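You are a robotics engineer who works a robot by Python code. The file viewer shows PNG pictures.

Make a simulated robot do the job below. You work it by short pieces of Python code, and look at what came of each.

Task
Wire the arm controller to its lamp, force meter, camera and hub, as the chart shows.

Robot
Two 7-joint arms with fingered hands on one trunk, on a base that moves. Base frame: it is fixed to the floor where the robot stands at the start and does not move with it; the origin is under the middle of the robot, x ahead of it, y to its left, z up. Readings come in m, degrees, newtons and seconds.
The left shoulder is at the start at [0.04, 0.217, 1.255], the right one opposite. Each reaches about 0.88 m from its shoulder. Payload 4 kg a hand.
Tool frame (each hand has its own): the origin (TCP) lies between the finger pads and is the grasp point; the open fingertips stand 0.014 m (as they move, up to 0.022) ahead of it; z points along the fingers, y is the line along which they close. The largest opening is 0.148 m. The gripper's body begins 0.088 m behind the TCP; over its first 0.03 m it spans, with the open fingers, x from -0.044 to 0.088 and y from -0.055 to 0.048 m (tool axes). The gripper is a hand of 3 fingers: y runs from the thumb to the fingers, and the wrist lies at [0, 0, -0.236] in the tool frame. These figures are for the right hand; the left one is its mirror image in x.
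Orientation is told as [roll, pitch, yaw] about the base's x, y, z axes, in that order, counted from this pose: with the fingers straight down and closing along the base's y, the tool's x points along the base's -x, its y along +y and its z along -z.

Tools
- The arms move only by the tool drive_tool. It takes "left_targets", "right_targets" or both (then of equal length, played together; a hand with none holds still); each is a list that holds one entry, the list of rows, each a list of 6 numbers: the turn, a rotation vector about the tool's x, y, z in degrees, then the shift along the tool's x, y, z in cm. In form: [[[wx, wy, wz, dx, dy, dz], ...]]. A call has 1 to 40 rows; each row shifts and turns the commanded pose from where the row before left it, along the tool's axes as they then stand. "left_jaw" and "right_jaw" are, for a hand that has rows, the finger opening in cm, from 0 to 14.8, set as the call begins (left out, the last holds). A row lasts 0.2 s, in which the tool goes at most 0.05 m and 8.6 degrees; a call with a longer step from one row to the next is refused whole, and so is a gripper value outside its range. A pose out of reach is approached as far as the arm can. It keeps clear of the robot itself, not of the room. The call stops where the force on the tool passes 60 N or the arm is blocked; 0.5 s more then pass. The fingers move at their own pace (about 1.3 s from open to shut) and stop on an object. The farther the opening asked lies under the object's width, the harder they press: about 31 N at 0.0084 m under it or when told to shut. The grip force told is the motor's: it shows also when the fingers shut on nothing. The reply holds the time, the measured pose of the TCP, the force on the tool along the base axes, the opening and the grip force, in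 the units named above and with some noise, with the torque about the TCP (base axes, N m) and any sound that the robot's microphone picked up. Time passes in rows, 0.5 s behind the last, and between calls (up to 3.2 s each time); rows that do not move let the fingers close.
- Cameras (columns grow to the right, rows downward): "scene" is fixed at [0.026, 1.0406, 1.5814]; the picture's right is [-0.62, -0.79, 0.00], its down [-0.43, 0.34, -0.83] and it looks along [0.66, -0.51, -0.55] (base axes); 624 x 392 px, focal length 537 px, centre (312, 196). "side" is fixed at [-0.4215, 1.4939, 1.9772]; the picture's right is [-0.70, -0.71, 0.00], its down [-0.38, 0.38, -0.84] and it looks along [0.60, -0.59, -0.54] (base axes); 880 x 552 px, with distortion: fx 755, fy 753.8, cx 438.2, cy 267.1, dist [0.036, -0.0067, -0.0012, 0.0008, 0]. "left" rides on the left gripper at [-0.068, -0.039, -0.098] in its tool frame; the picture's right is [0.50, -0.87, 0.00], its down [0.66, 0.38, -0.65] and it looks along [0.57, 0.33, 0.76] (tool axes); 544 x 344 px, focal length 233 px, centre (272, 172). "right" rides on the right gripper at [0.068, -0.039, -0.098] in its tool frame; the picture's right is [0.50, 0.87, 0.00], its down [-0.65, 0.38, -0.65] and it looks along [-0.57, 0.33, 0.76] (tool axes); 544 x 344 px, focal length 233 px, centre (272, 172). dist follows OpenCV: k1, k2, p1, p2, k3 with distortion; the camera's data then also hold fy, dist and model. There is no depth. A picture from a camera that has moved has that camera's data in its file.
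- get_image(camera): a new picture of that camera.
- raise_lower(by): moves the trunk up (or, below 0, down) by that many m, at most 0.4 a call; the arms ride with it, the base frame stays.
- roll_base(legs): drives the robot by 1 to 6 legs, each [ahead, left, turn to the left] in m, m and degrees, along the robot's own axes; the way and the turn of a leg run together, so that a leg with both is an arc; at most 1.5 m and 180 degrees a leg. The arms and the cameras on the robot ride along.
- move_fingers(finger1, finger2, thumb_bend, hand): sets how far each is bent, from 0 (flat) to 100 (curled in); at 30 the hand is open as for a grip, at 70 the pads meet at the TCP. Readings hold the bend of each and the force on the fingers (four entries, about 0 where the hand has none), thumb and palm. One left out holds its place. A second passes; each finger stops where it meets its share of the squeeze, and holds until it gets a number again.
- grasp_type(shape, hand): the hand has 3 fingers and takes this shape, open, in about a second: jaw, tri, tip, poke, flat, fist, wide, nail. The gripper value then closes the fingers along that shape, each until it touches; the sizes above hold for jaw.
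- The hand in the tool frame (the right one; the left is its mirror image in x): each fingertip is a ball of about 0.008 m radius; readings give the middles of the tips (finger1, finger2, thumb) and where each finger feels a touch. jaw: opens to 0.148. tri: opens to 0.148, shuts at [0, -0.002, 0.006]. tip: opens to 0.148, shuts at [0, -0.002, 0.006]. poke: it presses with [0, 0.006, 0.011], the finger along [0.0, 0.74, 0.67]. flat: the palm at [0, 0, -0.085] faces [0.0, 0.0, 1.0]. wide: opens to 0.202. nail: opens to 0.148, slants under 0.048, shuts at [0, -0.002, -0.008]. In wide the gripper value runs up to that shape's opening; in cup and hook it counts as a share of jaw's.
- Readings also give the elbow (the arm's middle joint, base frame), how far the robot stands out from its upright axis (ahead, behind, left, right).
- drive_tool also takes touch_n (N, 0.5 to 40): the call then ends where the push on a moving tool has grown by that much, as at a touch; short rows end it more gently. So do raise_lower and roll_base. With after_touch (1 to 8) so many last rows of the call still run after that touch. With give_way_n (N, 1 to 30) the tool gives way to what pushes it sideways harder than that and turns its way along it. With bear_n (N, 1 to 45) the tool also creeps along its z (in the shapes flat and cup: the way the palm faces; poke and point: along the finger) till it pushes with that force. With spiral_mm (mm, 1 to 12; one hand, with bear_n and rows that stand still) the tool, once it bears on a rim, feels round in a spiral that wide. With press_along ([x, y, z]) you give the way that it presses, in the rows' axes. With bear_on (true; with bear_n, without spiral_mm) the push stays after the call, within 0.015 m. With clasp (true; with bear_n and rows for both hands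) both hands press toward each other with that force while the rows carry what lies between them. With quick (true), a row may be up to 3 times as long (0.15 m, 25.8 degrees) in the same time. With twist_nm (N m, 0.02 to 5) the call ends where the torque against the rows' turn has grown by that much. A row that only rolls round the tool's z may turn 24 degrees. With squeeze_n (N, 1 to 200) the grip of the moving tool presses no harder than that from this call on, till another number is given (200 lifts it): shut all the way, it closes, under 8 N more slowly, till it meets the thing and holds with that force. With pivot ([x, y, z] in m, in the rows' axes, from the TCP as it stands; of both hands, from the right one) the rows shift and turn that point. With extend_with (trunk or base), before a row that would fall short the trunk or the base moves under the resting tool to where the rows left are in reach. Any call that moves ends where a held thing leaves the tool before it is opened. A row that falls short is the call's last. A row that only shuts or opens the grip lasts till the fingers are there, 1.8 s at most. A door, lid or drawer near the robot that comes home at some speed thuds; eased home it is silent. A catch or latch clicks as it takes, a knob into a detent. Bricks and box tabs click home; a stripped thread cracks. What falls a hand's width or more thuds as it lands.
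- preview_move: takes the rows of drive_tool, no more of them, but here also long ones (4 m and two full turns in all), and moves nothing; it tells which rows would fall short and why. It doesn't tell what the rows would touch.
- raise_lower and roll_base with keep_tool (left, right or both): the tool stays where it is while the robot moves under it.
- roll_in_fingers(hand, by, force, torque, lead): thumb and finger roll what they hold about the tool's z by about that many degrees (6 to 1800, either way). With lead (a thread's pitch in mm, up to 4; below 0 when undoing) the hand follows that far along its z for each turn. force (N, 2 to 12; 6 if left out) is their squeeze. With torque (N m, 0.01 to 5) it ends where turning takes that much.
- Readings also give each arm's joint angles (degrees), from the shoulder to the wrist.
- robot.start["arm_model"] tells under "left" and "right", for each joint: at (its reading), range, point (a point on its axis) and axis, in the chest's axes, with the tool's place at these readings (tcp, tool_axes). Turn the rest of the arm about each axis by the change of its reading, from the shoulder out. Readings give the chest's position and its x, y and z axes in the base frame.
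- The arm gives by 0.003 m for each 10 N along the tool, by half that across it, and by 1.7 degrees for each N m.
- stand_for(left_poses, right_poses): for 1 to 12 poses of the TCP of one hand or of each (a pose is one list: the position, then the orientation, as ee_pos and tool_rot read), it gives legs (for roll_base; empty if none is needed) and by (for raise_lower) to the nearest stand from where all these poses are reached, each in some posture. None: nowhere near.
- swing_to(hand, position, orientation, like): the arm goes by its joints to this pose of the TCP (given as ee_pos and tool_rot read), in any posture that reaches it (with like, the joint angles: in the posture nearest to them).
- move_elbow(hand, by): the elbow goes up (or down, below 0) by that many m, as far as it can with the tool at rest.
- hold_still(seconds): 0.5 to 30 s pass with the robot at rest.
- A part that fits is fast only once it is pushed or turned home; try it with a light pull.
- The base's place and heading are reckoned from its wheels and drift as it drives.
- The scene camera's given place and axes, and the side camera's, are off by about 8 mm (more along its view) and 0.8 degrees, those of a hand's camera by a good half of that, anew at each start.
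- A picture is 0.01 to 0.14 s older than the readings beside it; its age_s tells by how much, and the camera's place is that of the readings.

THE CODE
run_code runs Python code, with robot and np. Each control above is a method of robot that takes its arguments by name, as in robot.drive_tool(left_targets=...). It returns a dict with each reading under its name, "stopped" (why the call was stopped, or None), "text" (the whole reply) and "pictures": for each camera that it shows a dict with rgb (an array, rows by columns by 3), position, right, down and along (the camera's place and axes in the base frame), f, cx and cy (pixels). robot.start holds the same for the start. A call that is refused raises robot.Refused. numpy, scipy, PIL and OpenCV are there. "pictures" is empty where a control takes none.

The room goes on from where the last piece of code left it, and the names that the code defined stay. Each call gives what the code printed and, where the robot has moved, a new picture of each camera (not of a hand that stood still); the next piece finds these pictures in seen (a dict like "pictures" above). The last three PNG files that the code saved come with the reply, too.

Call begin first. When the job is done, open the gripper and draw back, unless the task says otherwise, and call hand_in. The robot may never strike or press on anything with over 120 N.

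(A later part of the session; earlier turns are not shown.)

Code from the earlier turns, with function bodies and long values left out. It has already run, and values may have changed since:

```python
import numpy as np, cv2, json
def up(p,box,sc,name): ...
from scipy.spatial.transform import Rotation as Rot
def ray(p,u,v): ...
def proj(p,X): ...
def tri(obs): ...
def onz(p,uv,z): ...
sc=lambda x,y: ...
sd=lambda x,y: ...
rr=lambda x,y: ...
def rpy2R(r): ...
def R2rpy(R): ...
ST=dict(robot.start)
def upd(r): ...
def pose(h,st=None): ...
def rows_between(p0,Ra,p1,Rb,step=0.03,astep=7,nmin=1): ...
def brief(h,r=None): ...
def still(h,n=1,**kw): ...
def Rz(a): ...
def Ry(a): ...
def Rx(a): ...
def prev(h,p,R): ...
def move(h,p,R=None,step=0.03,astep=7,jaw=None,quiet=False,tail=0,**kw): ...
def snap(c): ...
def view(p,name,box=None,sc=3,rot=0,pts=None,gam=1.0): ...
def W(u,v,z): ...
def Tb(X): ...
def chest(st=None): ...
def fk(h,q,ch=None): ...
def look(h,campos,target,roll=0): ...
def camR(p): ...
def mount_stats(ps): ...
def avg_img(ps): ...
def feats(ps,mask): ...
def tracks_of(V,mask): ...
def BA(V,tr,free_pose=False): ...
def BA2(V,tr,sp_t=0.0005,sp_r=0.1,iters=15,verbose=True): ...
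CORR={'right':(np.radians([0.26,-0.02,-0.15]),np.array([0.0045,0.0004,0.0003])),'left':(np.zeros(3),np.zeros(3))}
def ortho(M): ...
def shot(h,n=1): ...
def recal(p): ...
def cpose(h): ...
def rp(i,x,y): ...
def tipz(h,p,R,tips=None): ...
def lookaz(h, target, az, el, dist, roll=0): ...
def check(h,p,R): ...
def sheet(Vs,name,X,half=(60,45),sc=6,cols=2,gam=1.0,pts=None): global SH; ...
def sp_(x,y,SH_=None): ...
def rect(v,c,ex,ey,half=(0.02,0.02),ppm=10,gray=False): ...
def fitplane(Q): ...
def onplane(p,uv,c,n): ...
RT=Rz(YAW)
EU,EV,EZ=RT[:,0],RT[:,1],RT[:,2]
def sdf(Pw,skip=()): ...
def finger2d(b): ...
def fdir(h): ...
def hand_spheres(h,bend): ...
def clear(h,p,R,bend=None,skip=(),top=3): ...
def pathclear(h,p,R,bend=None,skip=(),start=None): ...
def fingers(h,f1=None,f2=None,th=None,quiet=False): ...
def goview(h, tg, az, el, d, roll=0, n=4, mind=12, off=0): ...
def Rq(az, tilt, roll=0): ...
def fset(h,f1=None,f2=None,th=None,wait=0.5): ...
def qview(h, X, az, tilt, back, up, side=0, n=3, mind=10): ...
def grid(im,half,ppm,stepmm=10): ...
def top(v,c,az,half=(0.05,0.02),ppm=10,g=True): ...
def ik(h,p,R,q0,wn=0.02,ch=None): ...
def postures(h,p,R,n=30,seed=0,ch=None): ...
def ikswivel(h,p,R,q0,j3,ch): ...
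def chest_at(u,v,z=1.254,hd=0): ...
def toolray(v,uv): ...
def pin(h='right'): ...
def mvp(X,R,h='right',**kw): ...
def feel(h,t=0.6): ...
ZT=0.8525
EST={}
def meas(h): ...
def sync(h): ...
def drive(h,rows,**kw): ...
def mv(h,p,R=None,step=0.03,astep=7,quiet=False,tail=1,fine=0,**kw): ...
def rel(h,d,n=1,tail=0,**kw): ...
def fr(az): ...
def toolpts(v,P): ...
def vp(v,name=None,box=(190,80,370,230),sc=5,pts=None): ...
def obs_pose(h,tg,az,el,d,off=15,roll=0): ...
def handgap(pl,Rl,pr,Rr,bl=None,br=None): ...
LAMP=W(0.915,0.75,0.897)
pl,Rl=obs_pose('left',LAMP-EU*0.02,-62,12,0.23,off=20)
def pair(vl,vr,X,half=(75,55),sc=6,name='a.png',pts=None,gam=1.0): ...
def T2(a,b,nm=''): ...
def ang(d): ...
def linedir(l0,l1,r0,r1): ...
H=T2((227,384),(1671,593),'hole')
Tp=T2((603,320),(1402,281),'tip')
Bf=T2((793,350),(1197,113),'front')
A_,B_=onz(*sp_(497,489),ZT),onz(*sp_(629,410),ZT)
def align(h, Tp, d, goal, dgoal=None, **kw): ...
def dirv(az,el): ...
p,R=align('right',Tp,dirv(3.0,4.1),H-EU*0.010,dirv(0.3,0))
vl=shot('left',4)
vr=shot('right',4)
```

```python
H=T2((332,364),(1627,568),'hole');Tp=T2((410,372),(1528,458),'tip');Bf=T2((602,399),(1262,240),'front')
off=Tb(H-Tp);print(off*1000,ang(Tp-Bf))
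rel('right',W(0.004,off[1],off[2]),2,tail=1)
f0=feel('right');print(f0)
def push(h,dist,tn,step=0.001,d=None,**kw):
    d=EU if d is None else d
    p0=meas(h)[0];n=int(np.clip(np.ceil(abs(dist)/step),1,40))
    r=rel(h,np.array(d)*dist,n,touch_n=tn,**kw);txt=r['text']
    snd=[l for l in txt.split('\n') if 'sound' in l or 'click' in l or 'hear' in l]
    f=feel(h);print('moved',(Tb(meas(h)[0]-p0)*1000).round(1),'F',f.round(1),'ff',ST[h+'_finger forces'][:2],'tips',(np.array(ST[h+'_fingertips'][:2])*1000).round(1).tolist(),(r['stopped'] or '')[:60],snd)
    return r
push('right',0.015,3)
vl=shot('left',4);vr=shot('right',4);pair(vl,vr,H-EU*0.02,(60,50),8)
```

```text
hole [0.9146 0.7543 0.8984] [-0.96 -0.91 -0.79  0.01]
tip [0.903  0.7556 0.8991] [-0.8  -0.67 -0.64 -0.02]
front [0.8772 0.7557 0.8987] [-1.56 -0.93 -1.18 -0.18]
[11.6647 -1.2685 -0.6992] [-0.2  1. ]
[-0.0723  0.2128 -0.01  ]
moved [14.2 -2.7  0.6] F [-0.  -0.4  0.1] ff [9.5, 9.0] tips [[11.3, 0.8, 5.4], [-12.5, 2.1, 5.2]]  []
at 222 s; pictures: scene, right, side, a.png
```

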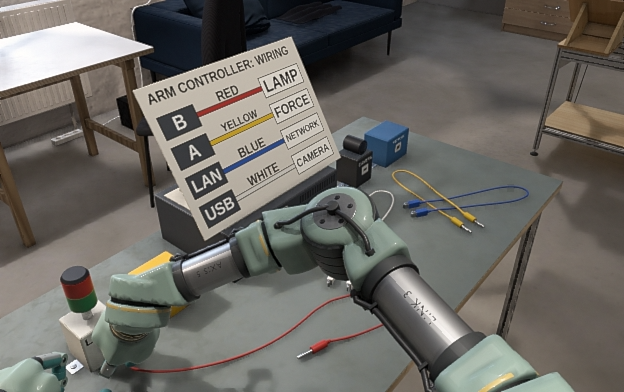

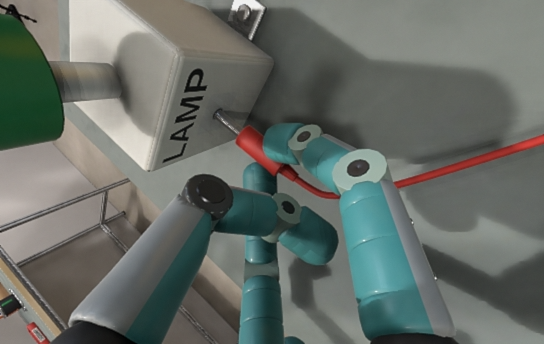

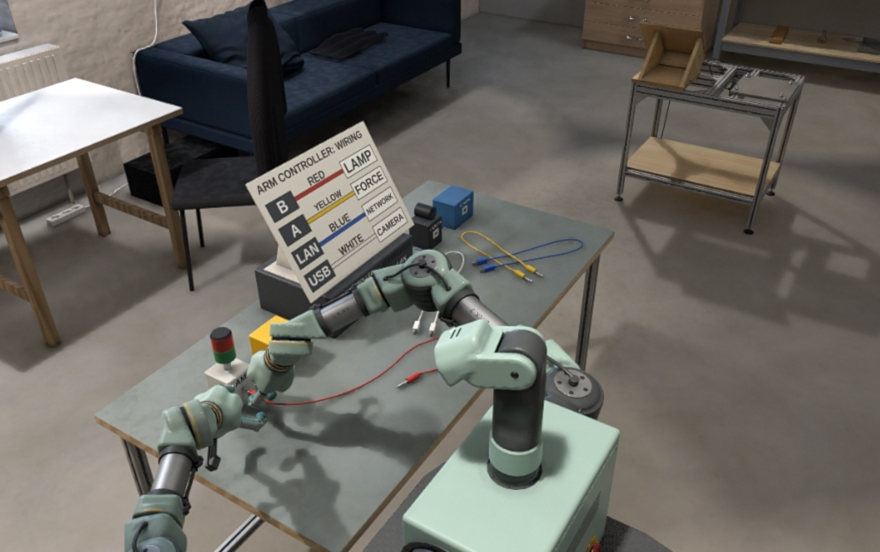

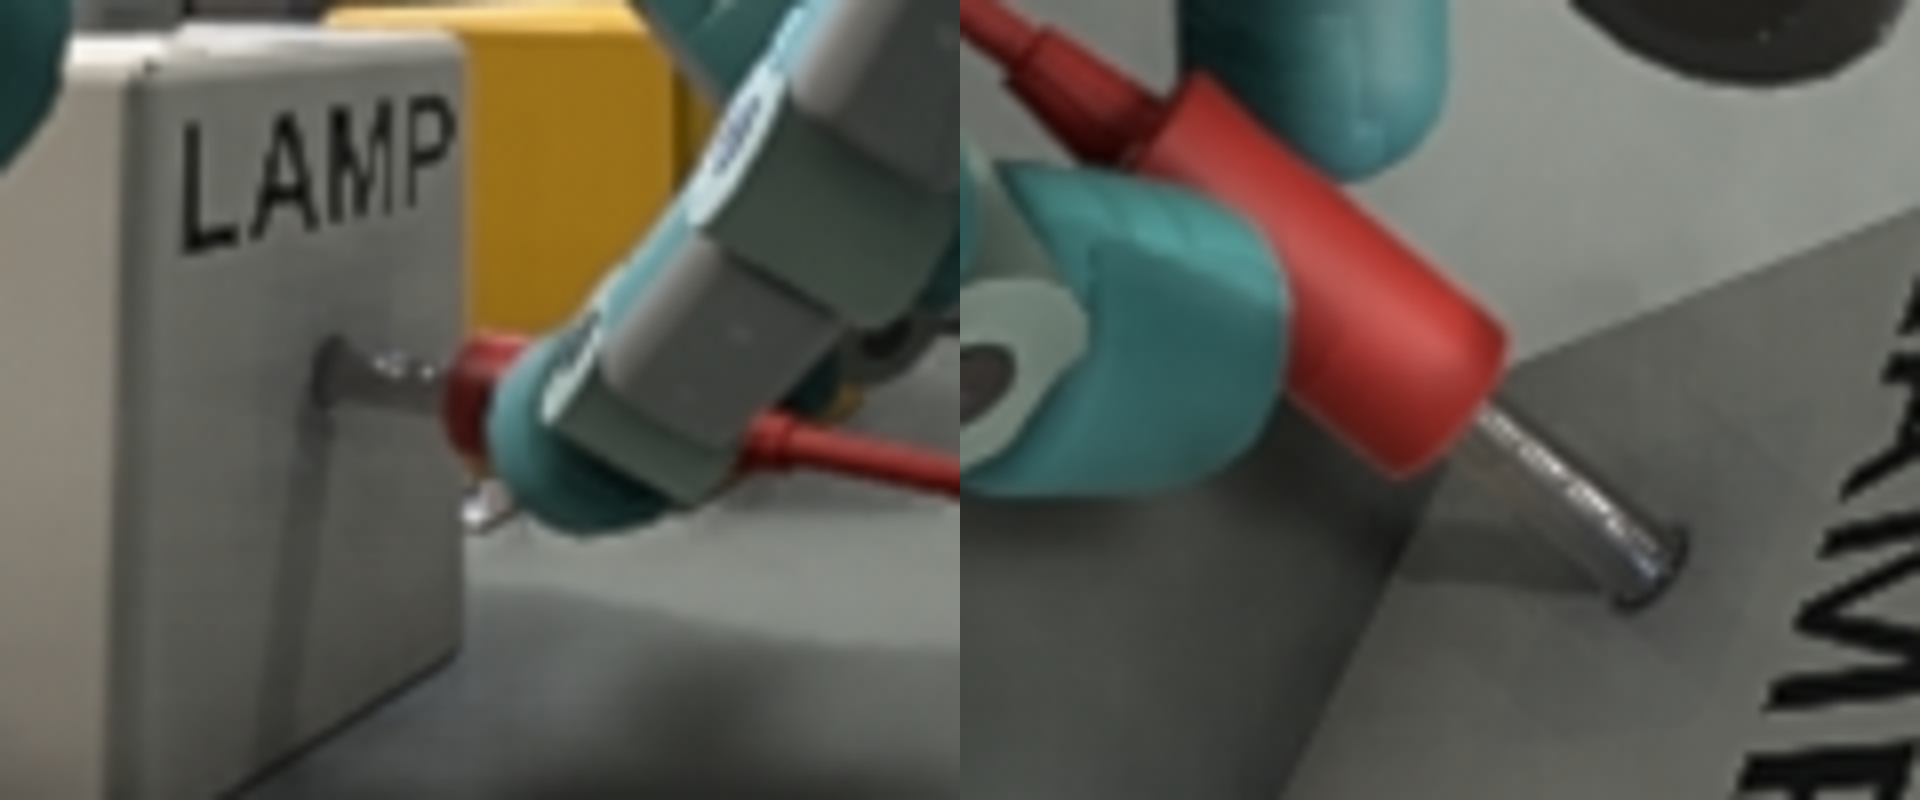

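```python
r=push('right',0.021,4)
vl=shot('left',4);vr=shot('right',4);pair(vl,vr,H-EU*0.015,(60,50),8)
print([k for k in r if k not in robot.start])
```

```text
moved [ 3.7  0.1 -0.2] F [-1.5 -0.2  0.9] ff [10.8, 10.1] tips [[11.3, 0.8, 5.4], [-12.7, 2.9, 5.7]] stopped in row 7 (right hand): the force on the tool changed []
['right_touch', "right joints allow a turn about the tool's z of", 'stopped in row 7 (right hand)']
at 225 s; pictures: scene, side, a.png
```

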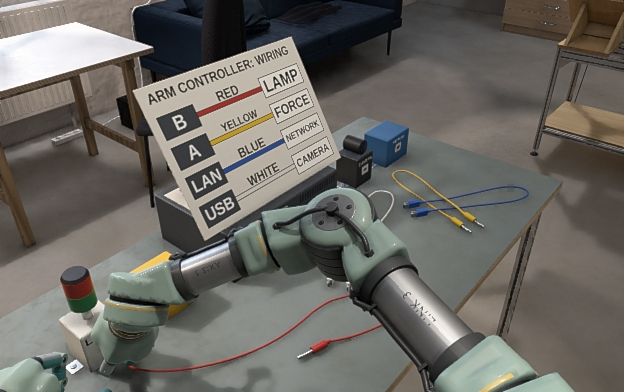

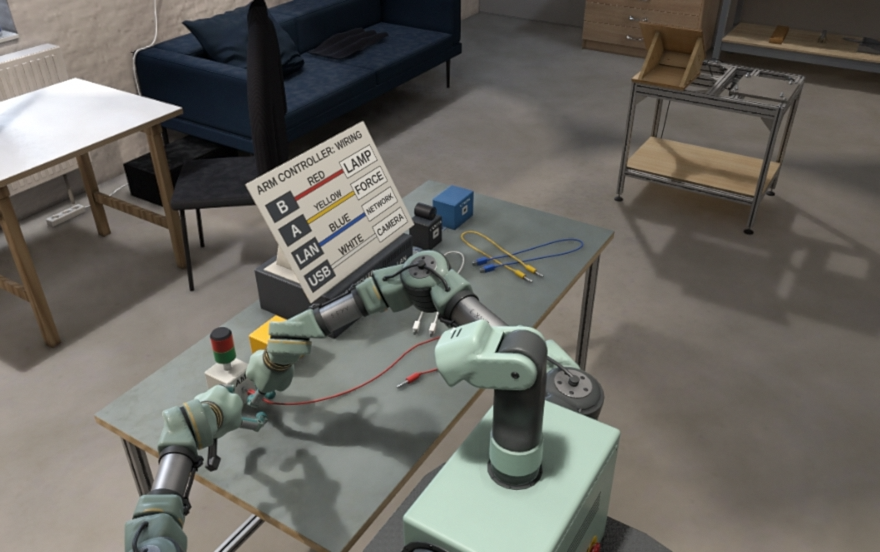

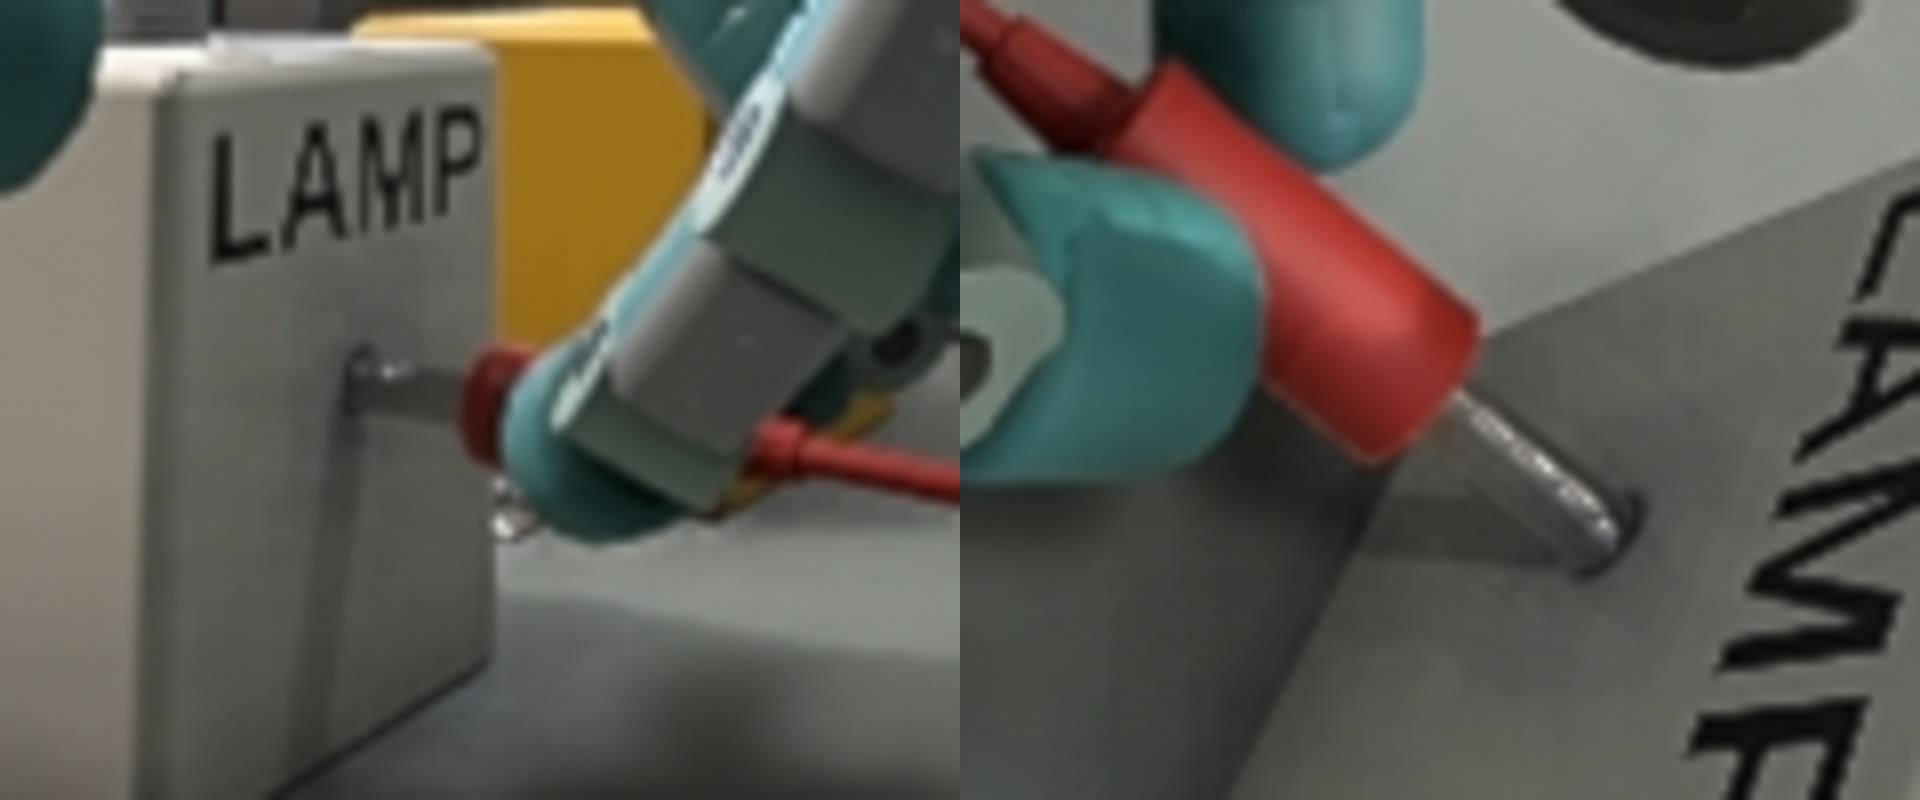

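```python
r=push('right',0.018,8)
vl=shot('left',4);vr=shot('right',4);pair(vl,vr,H-EU*0.015,(60,50),8)
print(r['text'])
```

```text
moved [2.  1.9 1.3] F [-3.9 -0.9  1.4] ff [10.6, 9.4] tips [[10.9, 3.2, 5.3], [-10.7, 3.8, 6.0]] stopped in row 9 (right hand): the force on the tool changed []
time: 226.9
left_ee_pos: [0.6269, 1.0117, 0.9581]
left_tool_rot: [37.7, 46.6, 178.2]
left_ft_force: [-0.7, 0.5, 0.1]
left_wrist_torque: [-0.01, 0.04, -0.04]
left_opening: 0.0681
left_grasp_force: 0.0
left_shape: fingers
left_bend: [45.0, 100.0, 40.0]
left_finger forces: [0.0, 0.1, 0.0, 0.1, 0.1, 0.0]
left_fingertips: [[-0.0468, 0.0274, 0.0056], [-0.0182, -0.0115, -0.0448], [-0.0006, -0.0404, -0.0013]]
left_joint angles: [76.1, 15.6, -78.8, 73.2, -107.5, 42.1, 98.8]
left_elbow: [0.2653, 1.3259, 1.083]
right_ee_pos: [0.6781, 0.9423, 0.9045]
right_tool_rot: [-31.9, 0.1, 101.0]
right_ft_force: [-3.8, -1.1, 2.3]
right_wrist_torque: [-0.01, 0.01, -0.02]
right_opening: 0.0383
right_grasp_force: 9.6
right_shape: fingers
right_bend: [68.0, 68.0, 100.0]
right_finger forces: [10.8, 9.4, 0.0, 0.0, 0.0, 0.0]
right_fingertips: [[0.0109, 0.0032, 0.0053], [-0.0112, 0.0049, 0.0059], [-0.0002, 0.0279, -0.04]]
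right_touch: [[0.0062, 0.0039, 0.0078], [-0.0065, 0.0046, 0.0067], -]
right_joint angles: [97.9, 26.4, -115.7, 78.6, -126.1, 61.8, 49.7]
right_elbow: [0.4039, 0.6996, 1.1989]
right joints allow a turn about the tool's z of: [150.0, -230.0]
trunk travel left (down, up): [-0.335, 0.171]
robot x, y, heading: [-0.0497, 0.9577, 13.4]
stands out: [0.718, 0.276, 0.359, 0.435]
chest position: [-0.0434, 0.9568, 1.1637]
chest axes: [[0.9726, 0.2325, -0.0048], [-0.2325, 0.9726, 0.0006], [0.0048, 0.0005, 1.0]]
stopped in row 9 (right hand): the force on the tool changed by as much as was asked; the commanded pose now lies on the row's line, as far along as the tool got
at 228 s; pictures: scene, side, a.png
```

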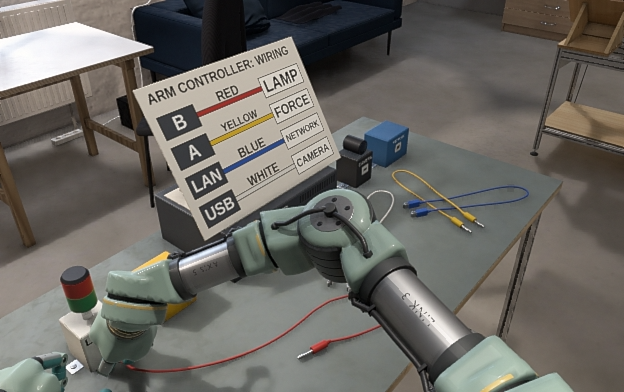

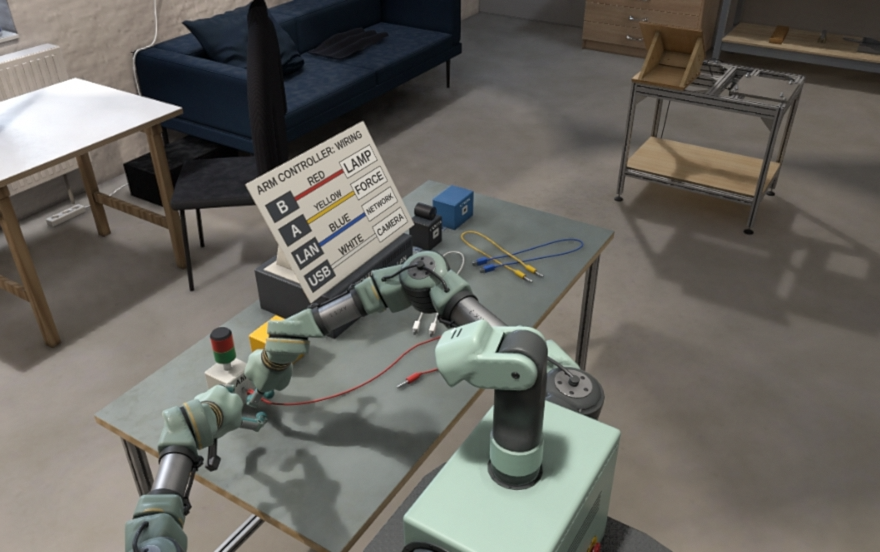

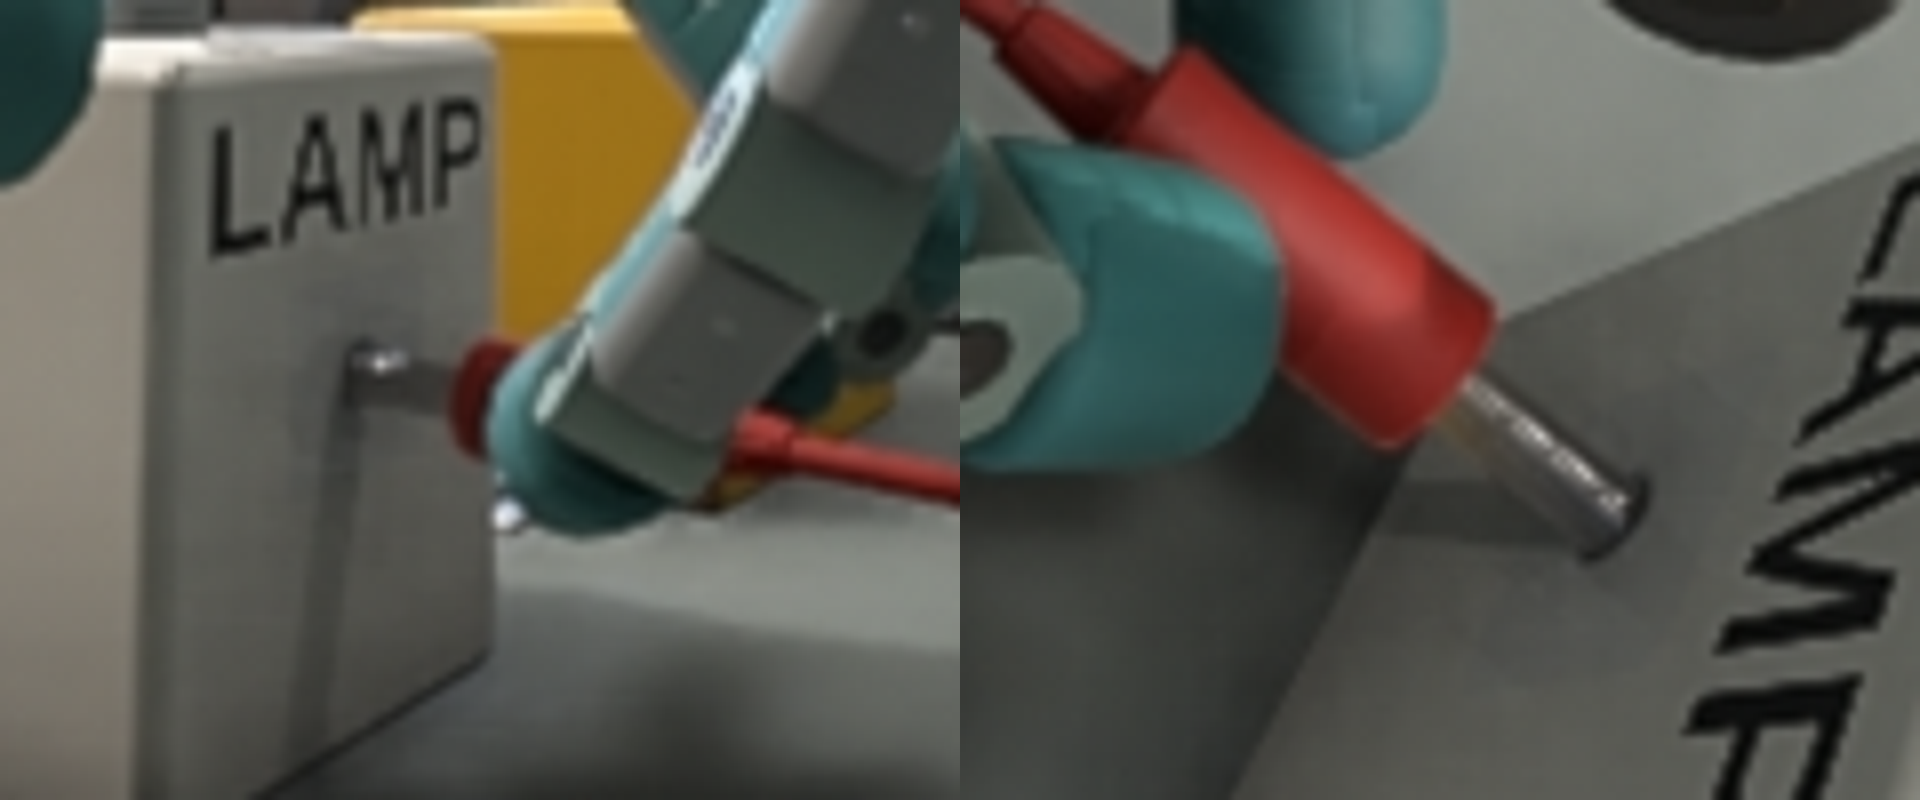

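```python
def sounds(r): return [l for l in r['text'].split('\n') if any(w in l.lower() for w in('sound','click','heard','thud','snap'))]
def creep(h,dist,fmax,step=0.001,k=0.0003,d=None,verbose=True):
    d=EU if d is None else d
    f=feel(h);s=0;log=[]
    while s<dist-1e-9:
        fw=RT@f;lat=fw-d*(fw@d)
        lat=np.where(np.linalg.norm(lat)>0.4,lat,0)
        r=rel(h,d*step+np.clip(lat*k,-0.0007,0.0007),1,tail=3);s+=step
        f=Tb(r[h+'_mean force']);ax=-(RT@f)@d;log.append((s,ax))
        if verbose: print('%.1f'%(s*1000),f.round(1),ST[h+'_finger forces'][:2],(np.array(ST[h+'_fingertips'][:2]).mean(0)*1000).round(1),sounds(r) or '',r['stopped'] or '')
        if ax>fmax or r['stopped'] or min(ST[h+'_finger forces'][:2])<2: break
    return log
fset('right',78,78)
log=creep('right',0.022,14)
vl=shot('left',4);vr=shot('right',4);pair(vl,vr,H-EU*0.015,(60,50),8)
```

```text
right bend [70.0, 69.0, 100.0] ff [10.6, 10.5, 0.0, 0.0, 0.0, 0.1] gf 10.9 tips [[11.4, 1.1, 4.3], [-11.6, 1.2, 4.8], [0.4, 28.5, -37.5]] F [-2.6 -0.5 -0.4]
1.0 [-2.9  0.1 -0.1] [10.5, 10.3] [-0.3  0.5  4.4]  
2.0 [-3.7 -0.3  0.1] [11.0, 10.5] [-0.3  0.5  4.4]  
3.0 [-3.  -0.   0.2] [10.7, 10.6] [-0.3  0.5  4.4]  
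4.0 [-3.2 -0.3 -0.1] [10.6, 10.4] [-0.3  0.5  4.4]  
5.0 [-3.4 -0.3 -0.2] [10.7, 10.6] [-0.3  0.5  4.4]  
6.0 [-4.9 -0.1  0.4] [11.1, 10.9] [-0.8  2.2  4.9]  
7.0 [-6.2 -0.2  0.8] [11.6, 11.3] [-0.5  2.   4.6]  
8.0 [-7.3 -0.   1.2] [12.0, 11.7] [-0.5  2.   4.6]  
9.0 [-8.6 -0.2  1. ] [12.0, 12.0] [-0.1  2.3  5. ]  
10.0 [-8.9  0.1  1.4] [11.8, 12.2] [-0.1  2.3  5. ]  
11.0 [-9.2  0.1  1.2] [11.4, 11.4] [0.3 3.4 5.5]  
12.0 [-9.5 -0.   2. ] [12.3, 11.7] [-0.3  3.7  4.6]  
13.0 [-10.2   0.2   1.8] [12.4, 11.5] [0.1 3.6 4.2]  
14.0 [-9.7 -0.1  2.5] [12.3, 11.3] [-0.6  3.2  4.7]  
15.0 [-8.7  0.1  1.2] [12.1, 12.0] [-0.4  3.9  4.8]  
16.0 [-8.7  0.5  0.9] [11.8, 11.9] [-0.4  3.9  4.8]  
17.0 [-8.6 -0.6  0.8] [12.4, 11.4] [-0.1  3.5  4.8]  
18.0 [-8.6 -0.9  1.1] [12.3, 11.2] [-0.1  3.5  4.8]  
19.0 [-8.9 -0.1  0.5] [12.0, 12.0] [-0.1  3.5  4.8]  
20.0 [-9.1 -0.2  0.3] [11.8, 11.9] [-0.1  3.5  4.8]  
21.0 [-9.6  0.2  0.8] [12.0, 12.1] [-0.1  3.5  4.8]  
22.0 [-10.1   0.1   0.9] [12.2, 12.2] [0.4 4.6 5.6]
at 251 s; pictures: scene, right, side, a.png
```

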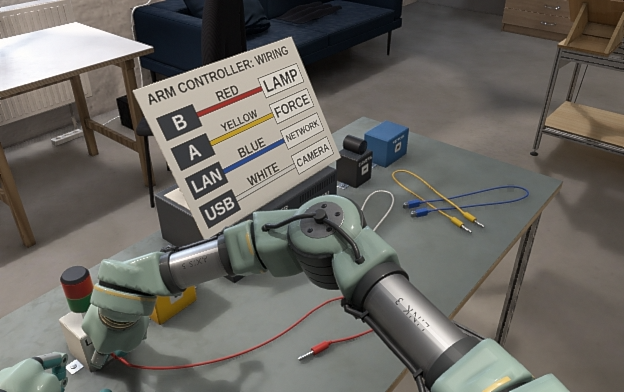

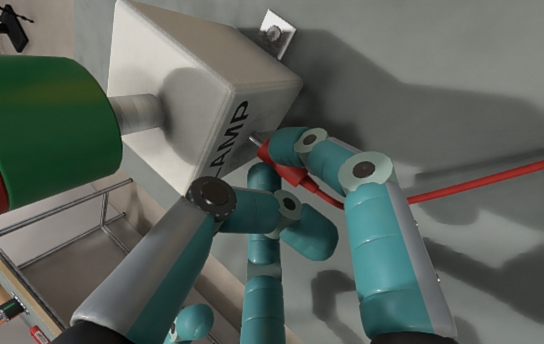

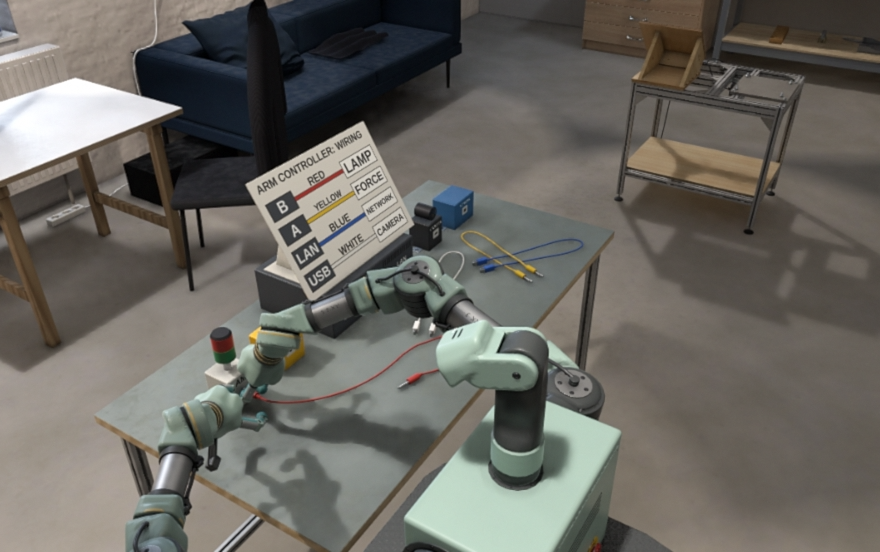

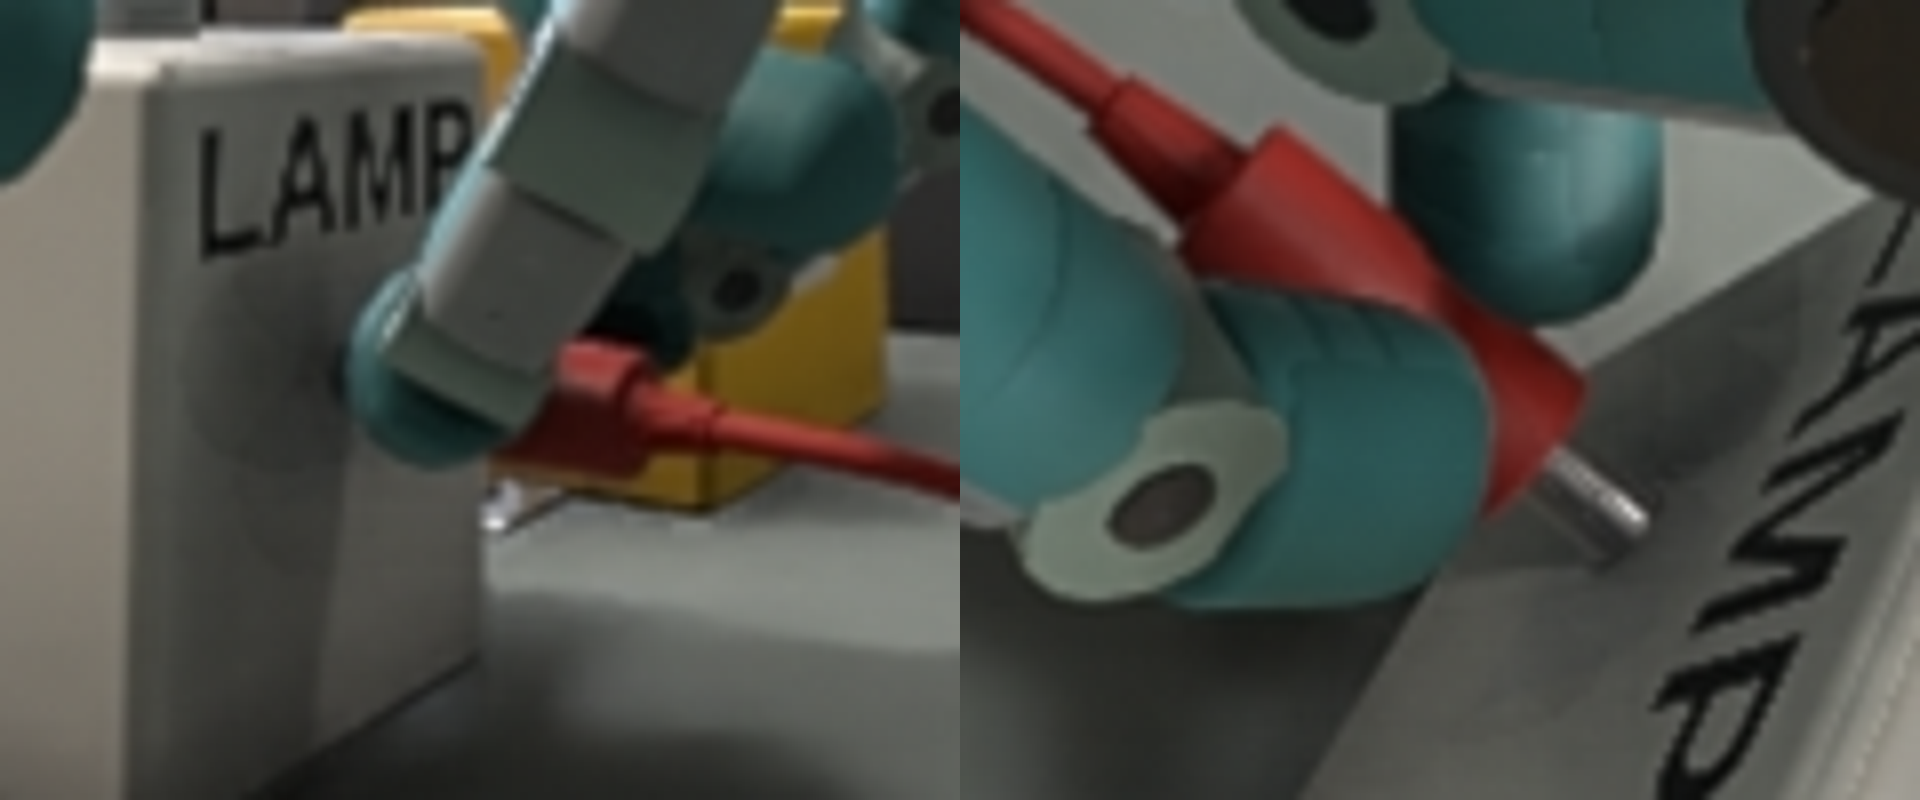

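```python
rel('right',-EU*0.004,2,tail=2);print(feel('right'))
fset('right',62,62)
p,R=EST['right'];print(Tb(p))
mv('right',W(0.863,0.756,0.9035),R,step=0.004)
vl=shot('left',4);vr=shot('right',4);pair(vl,vr,H-EU*0.03,(60,50),8)
```

```text
[-3.6687 -0.3739 -0.63  ]
right bend [62.0, 62.0, 100.0] ff [0.1, 0.0, 0.0, 0.0, 0.1, 0.1] gf 0.2 tips [[19.4, 10.9, 6.3], [-20.0, 12.2, 5.6], [0.4, 28.5, -37.5]] F [ 0.1 -0.  -0.2]
[0.8951 0.7567 0.9086]
right t 257.5 uvz [0.867  0.7561 0.9031] F [-0.8 -0.4  0. ] err mm [ 4.   0.1 -0.4] deg [ 0.2 -0.4 -0. ] stop None
at 260 s; pictures: scene, right, side, a.png
```

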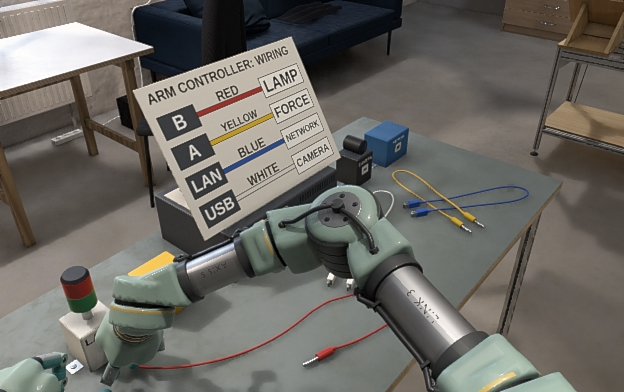

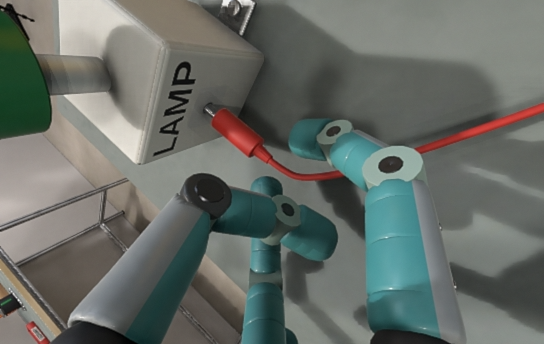

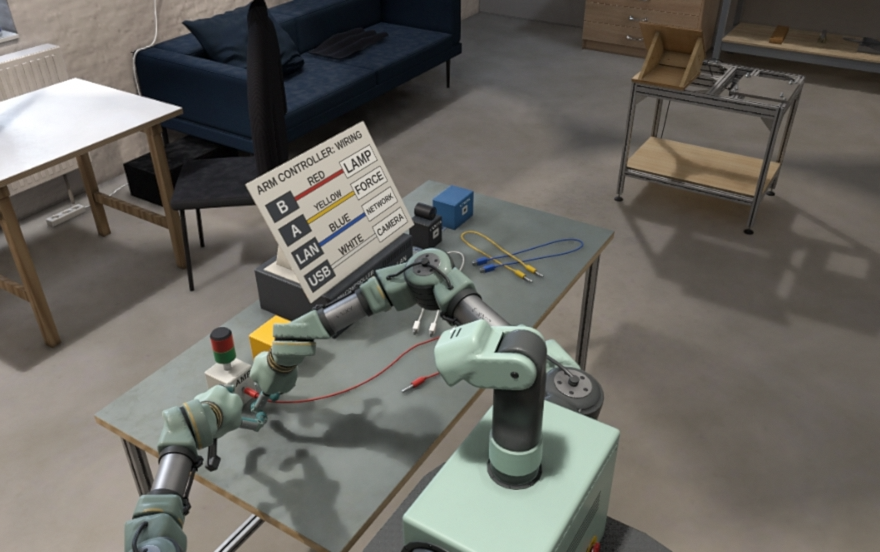

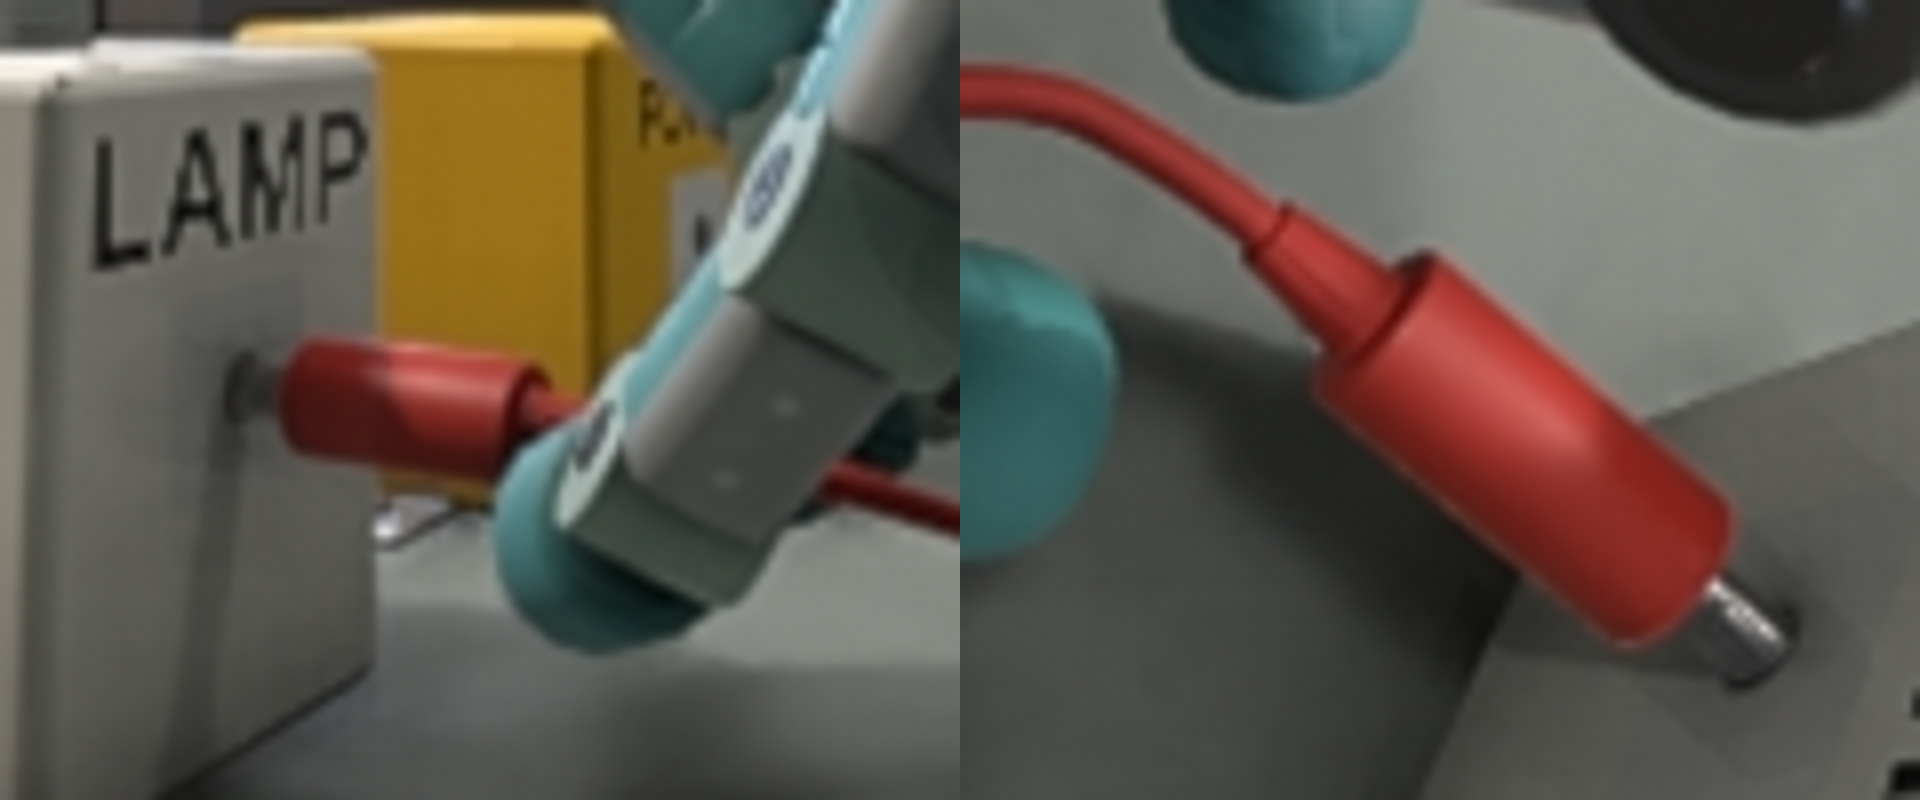

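```python
H=T2((247,388),(1762,645),'hole');Bf=T2((305,398),(1668,566),'front');Br=T2((522,421),(1376,320),'rear')
p,R=vr['tool'];print('gap',Tb(H-Bf)*1000,ang(Bf-Br),'rear rel. pinch',Tb(Br-(p+R@[0,0.004,0.006]))*1000)
fset('right',67,67);fset('right',70,70);print(ST.get('right_touch'))
vl=shot('left',4);vr=shot('right',4);pair(vl,vr,H-EU*0.03,(60,50),8)
```

```text
hole [0.916  0.7561 0.8978] [ 0.82  0.72  0.66 -0.01]
front [0.9069 0.7566 0.8973] [0.39 0.3  0.3  0.01]
rear [0.8781 0.7566 0.8975] [0.05 0.03 0.04 0.01]
gap [ 9.1074 -0.5095  0.5256] [-0.1 -0.4] rear rel. pinch [10.8052  0.6647  1.0979]
right bend [67.0, 67.0, 100.0] ff [0.0, 0.0, 0.0, 0.1, 0.0, 0.1] gf 0.1 tips [[11.9, 6.9, 6.0], [-12.0, 7.0, 5.5], [-0.8, 27.7, -38.9]] F [-0.1 -0.1  0.2]
right bend [70.0, 70.0, 100.0] ff [4.5, 3.6, 0.0, 0.0, 0.0, 0.0] gf 4.2 tips [[7.1, 3.0, 5.7], [-8.4, 4.2, 6.6], [-0.9, 27.0, -40.4]] F [-3.8  0.2  0.1]
[[0.0017, 0.0011, 0.0079], [-0.0023, 0.0017, 0.0071], None]
at 269 s; pictures: scene, side, a.png
```

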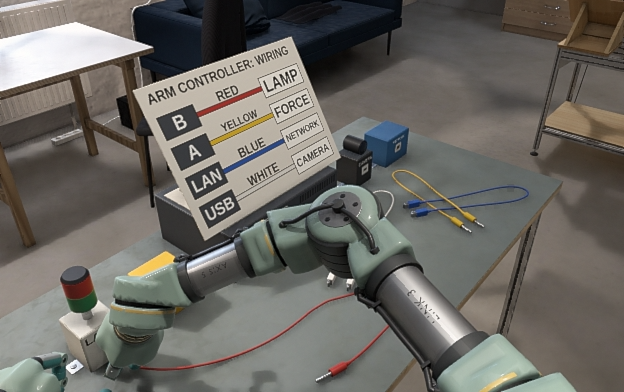

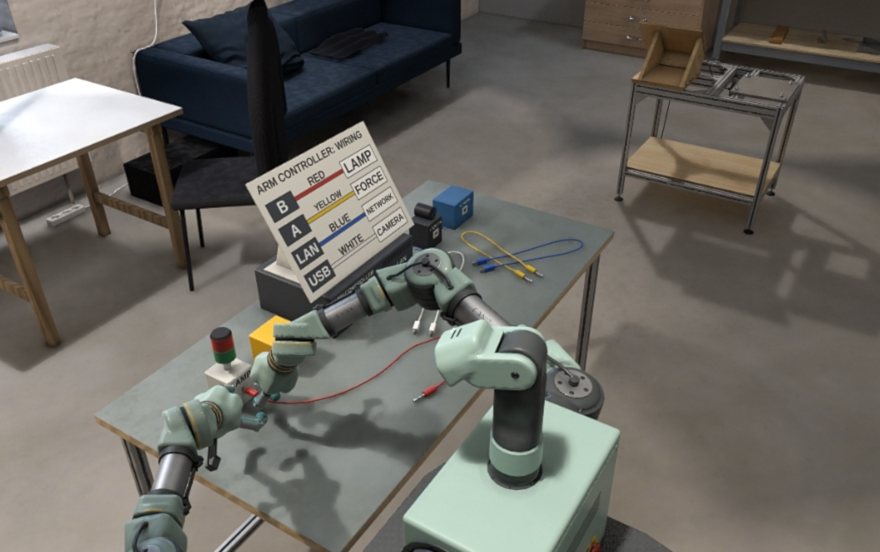

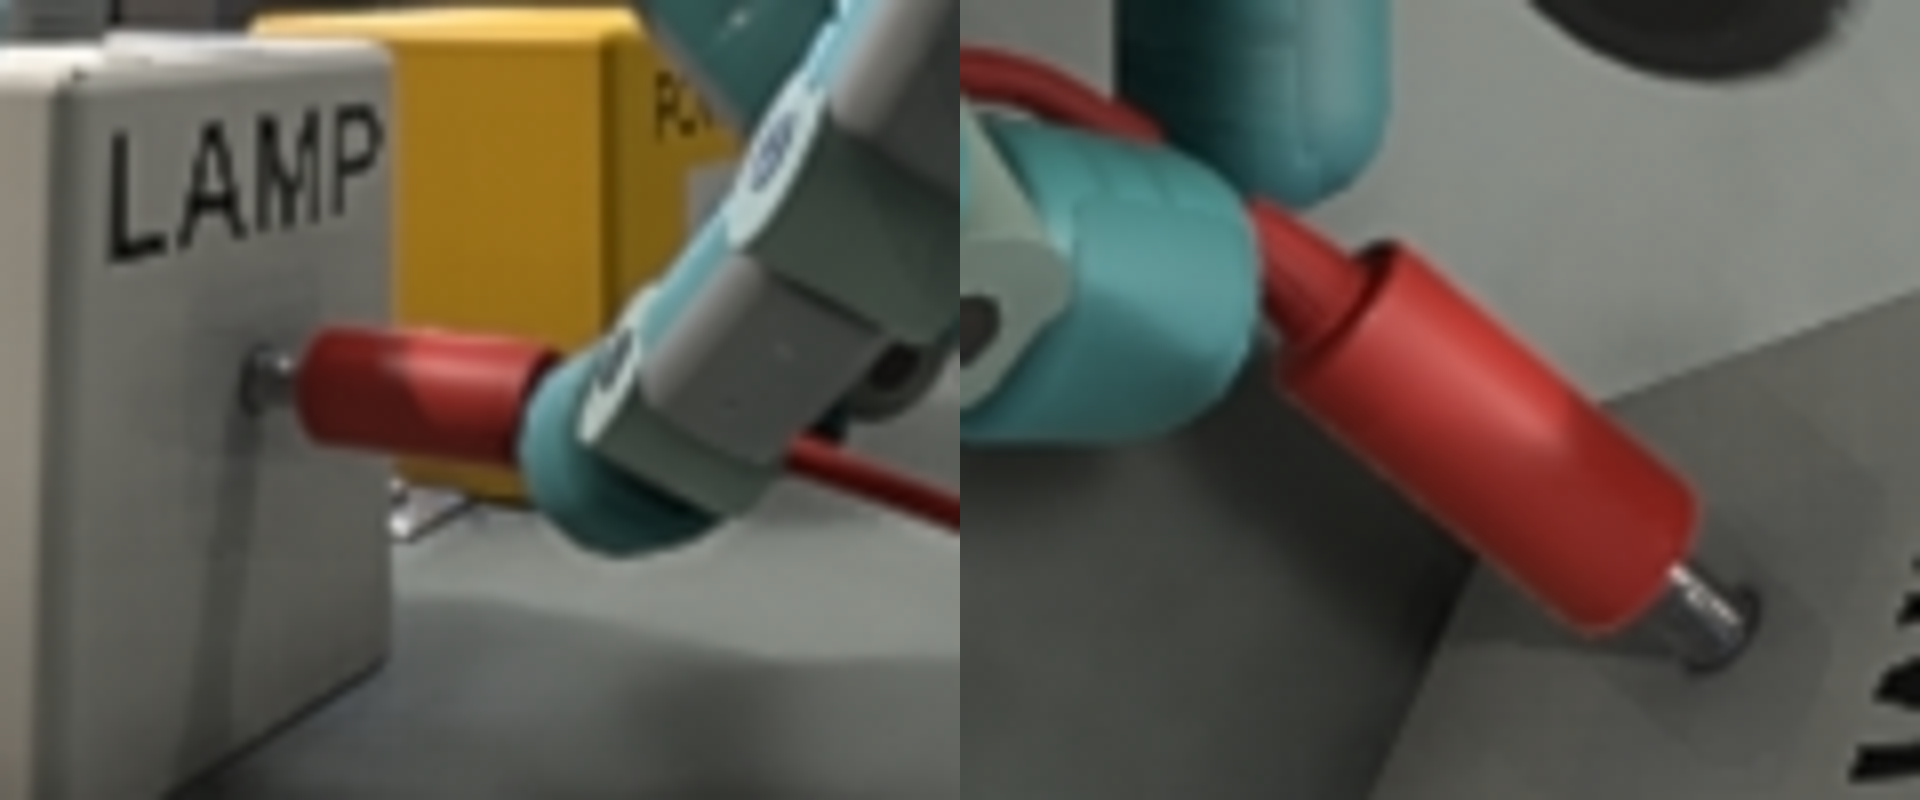

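```python
S=seen['scene']
for uv in [(301,360),(298,357),(303,365),(316,381),(385,392),(549,198)]: print(uv,Tb(onz(S,uv,0.859)))
view(S,'a.png',box=(200,230,480,392),sc=5)
```

```text
(301, 360) [0.6537 0.5508 0.859 ]
(298, 357) [0.6617 0.5492 0.859 ]
(303, 365) [0.6446 0.5567 0.859 ]
(316, 381) [0.6083 0.5681 0.859 ]
(385, 392) [0.5108 0.5167 0.859 ]
(549, 198) [ 0.493  -0.1999  0.859 ]
at 269 s; pictures: a.png
```

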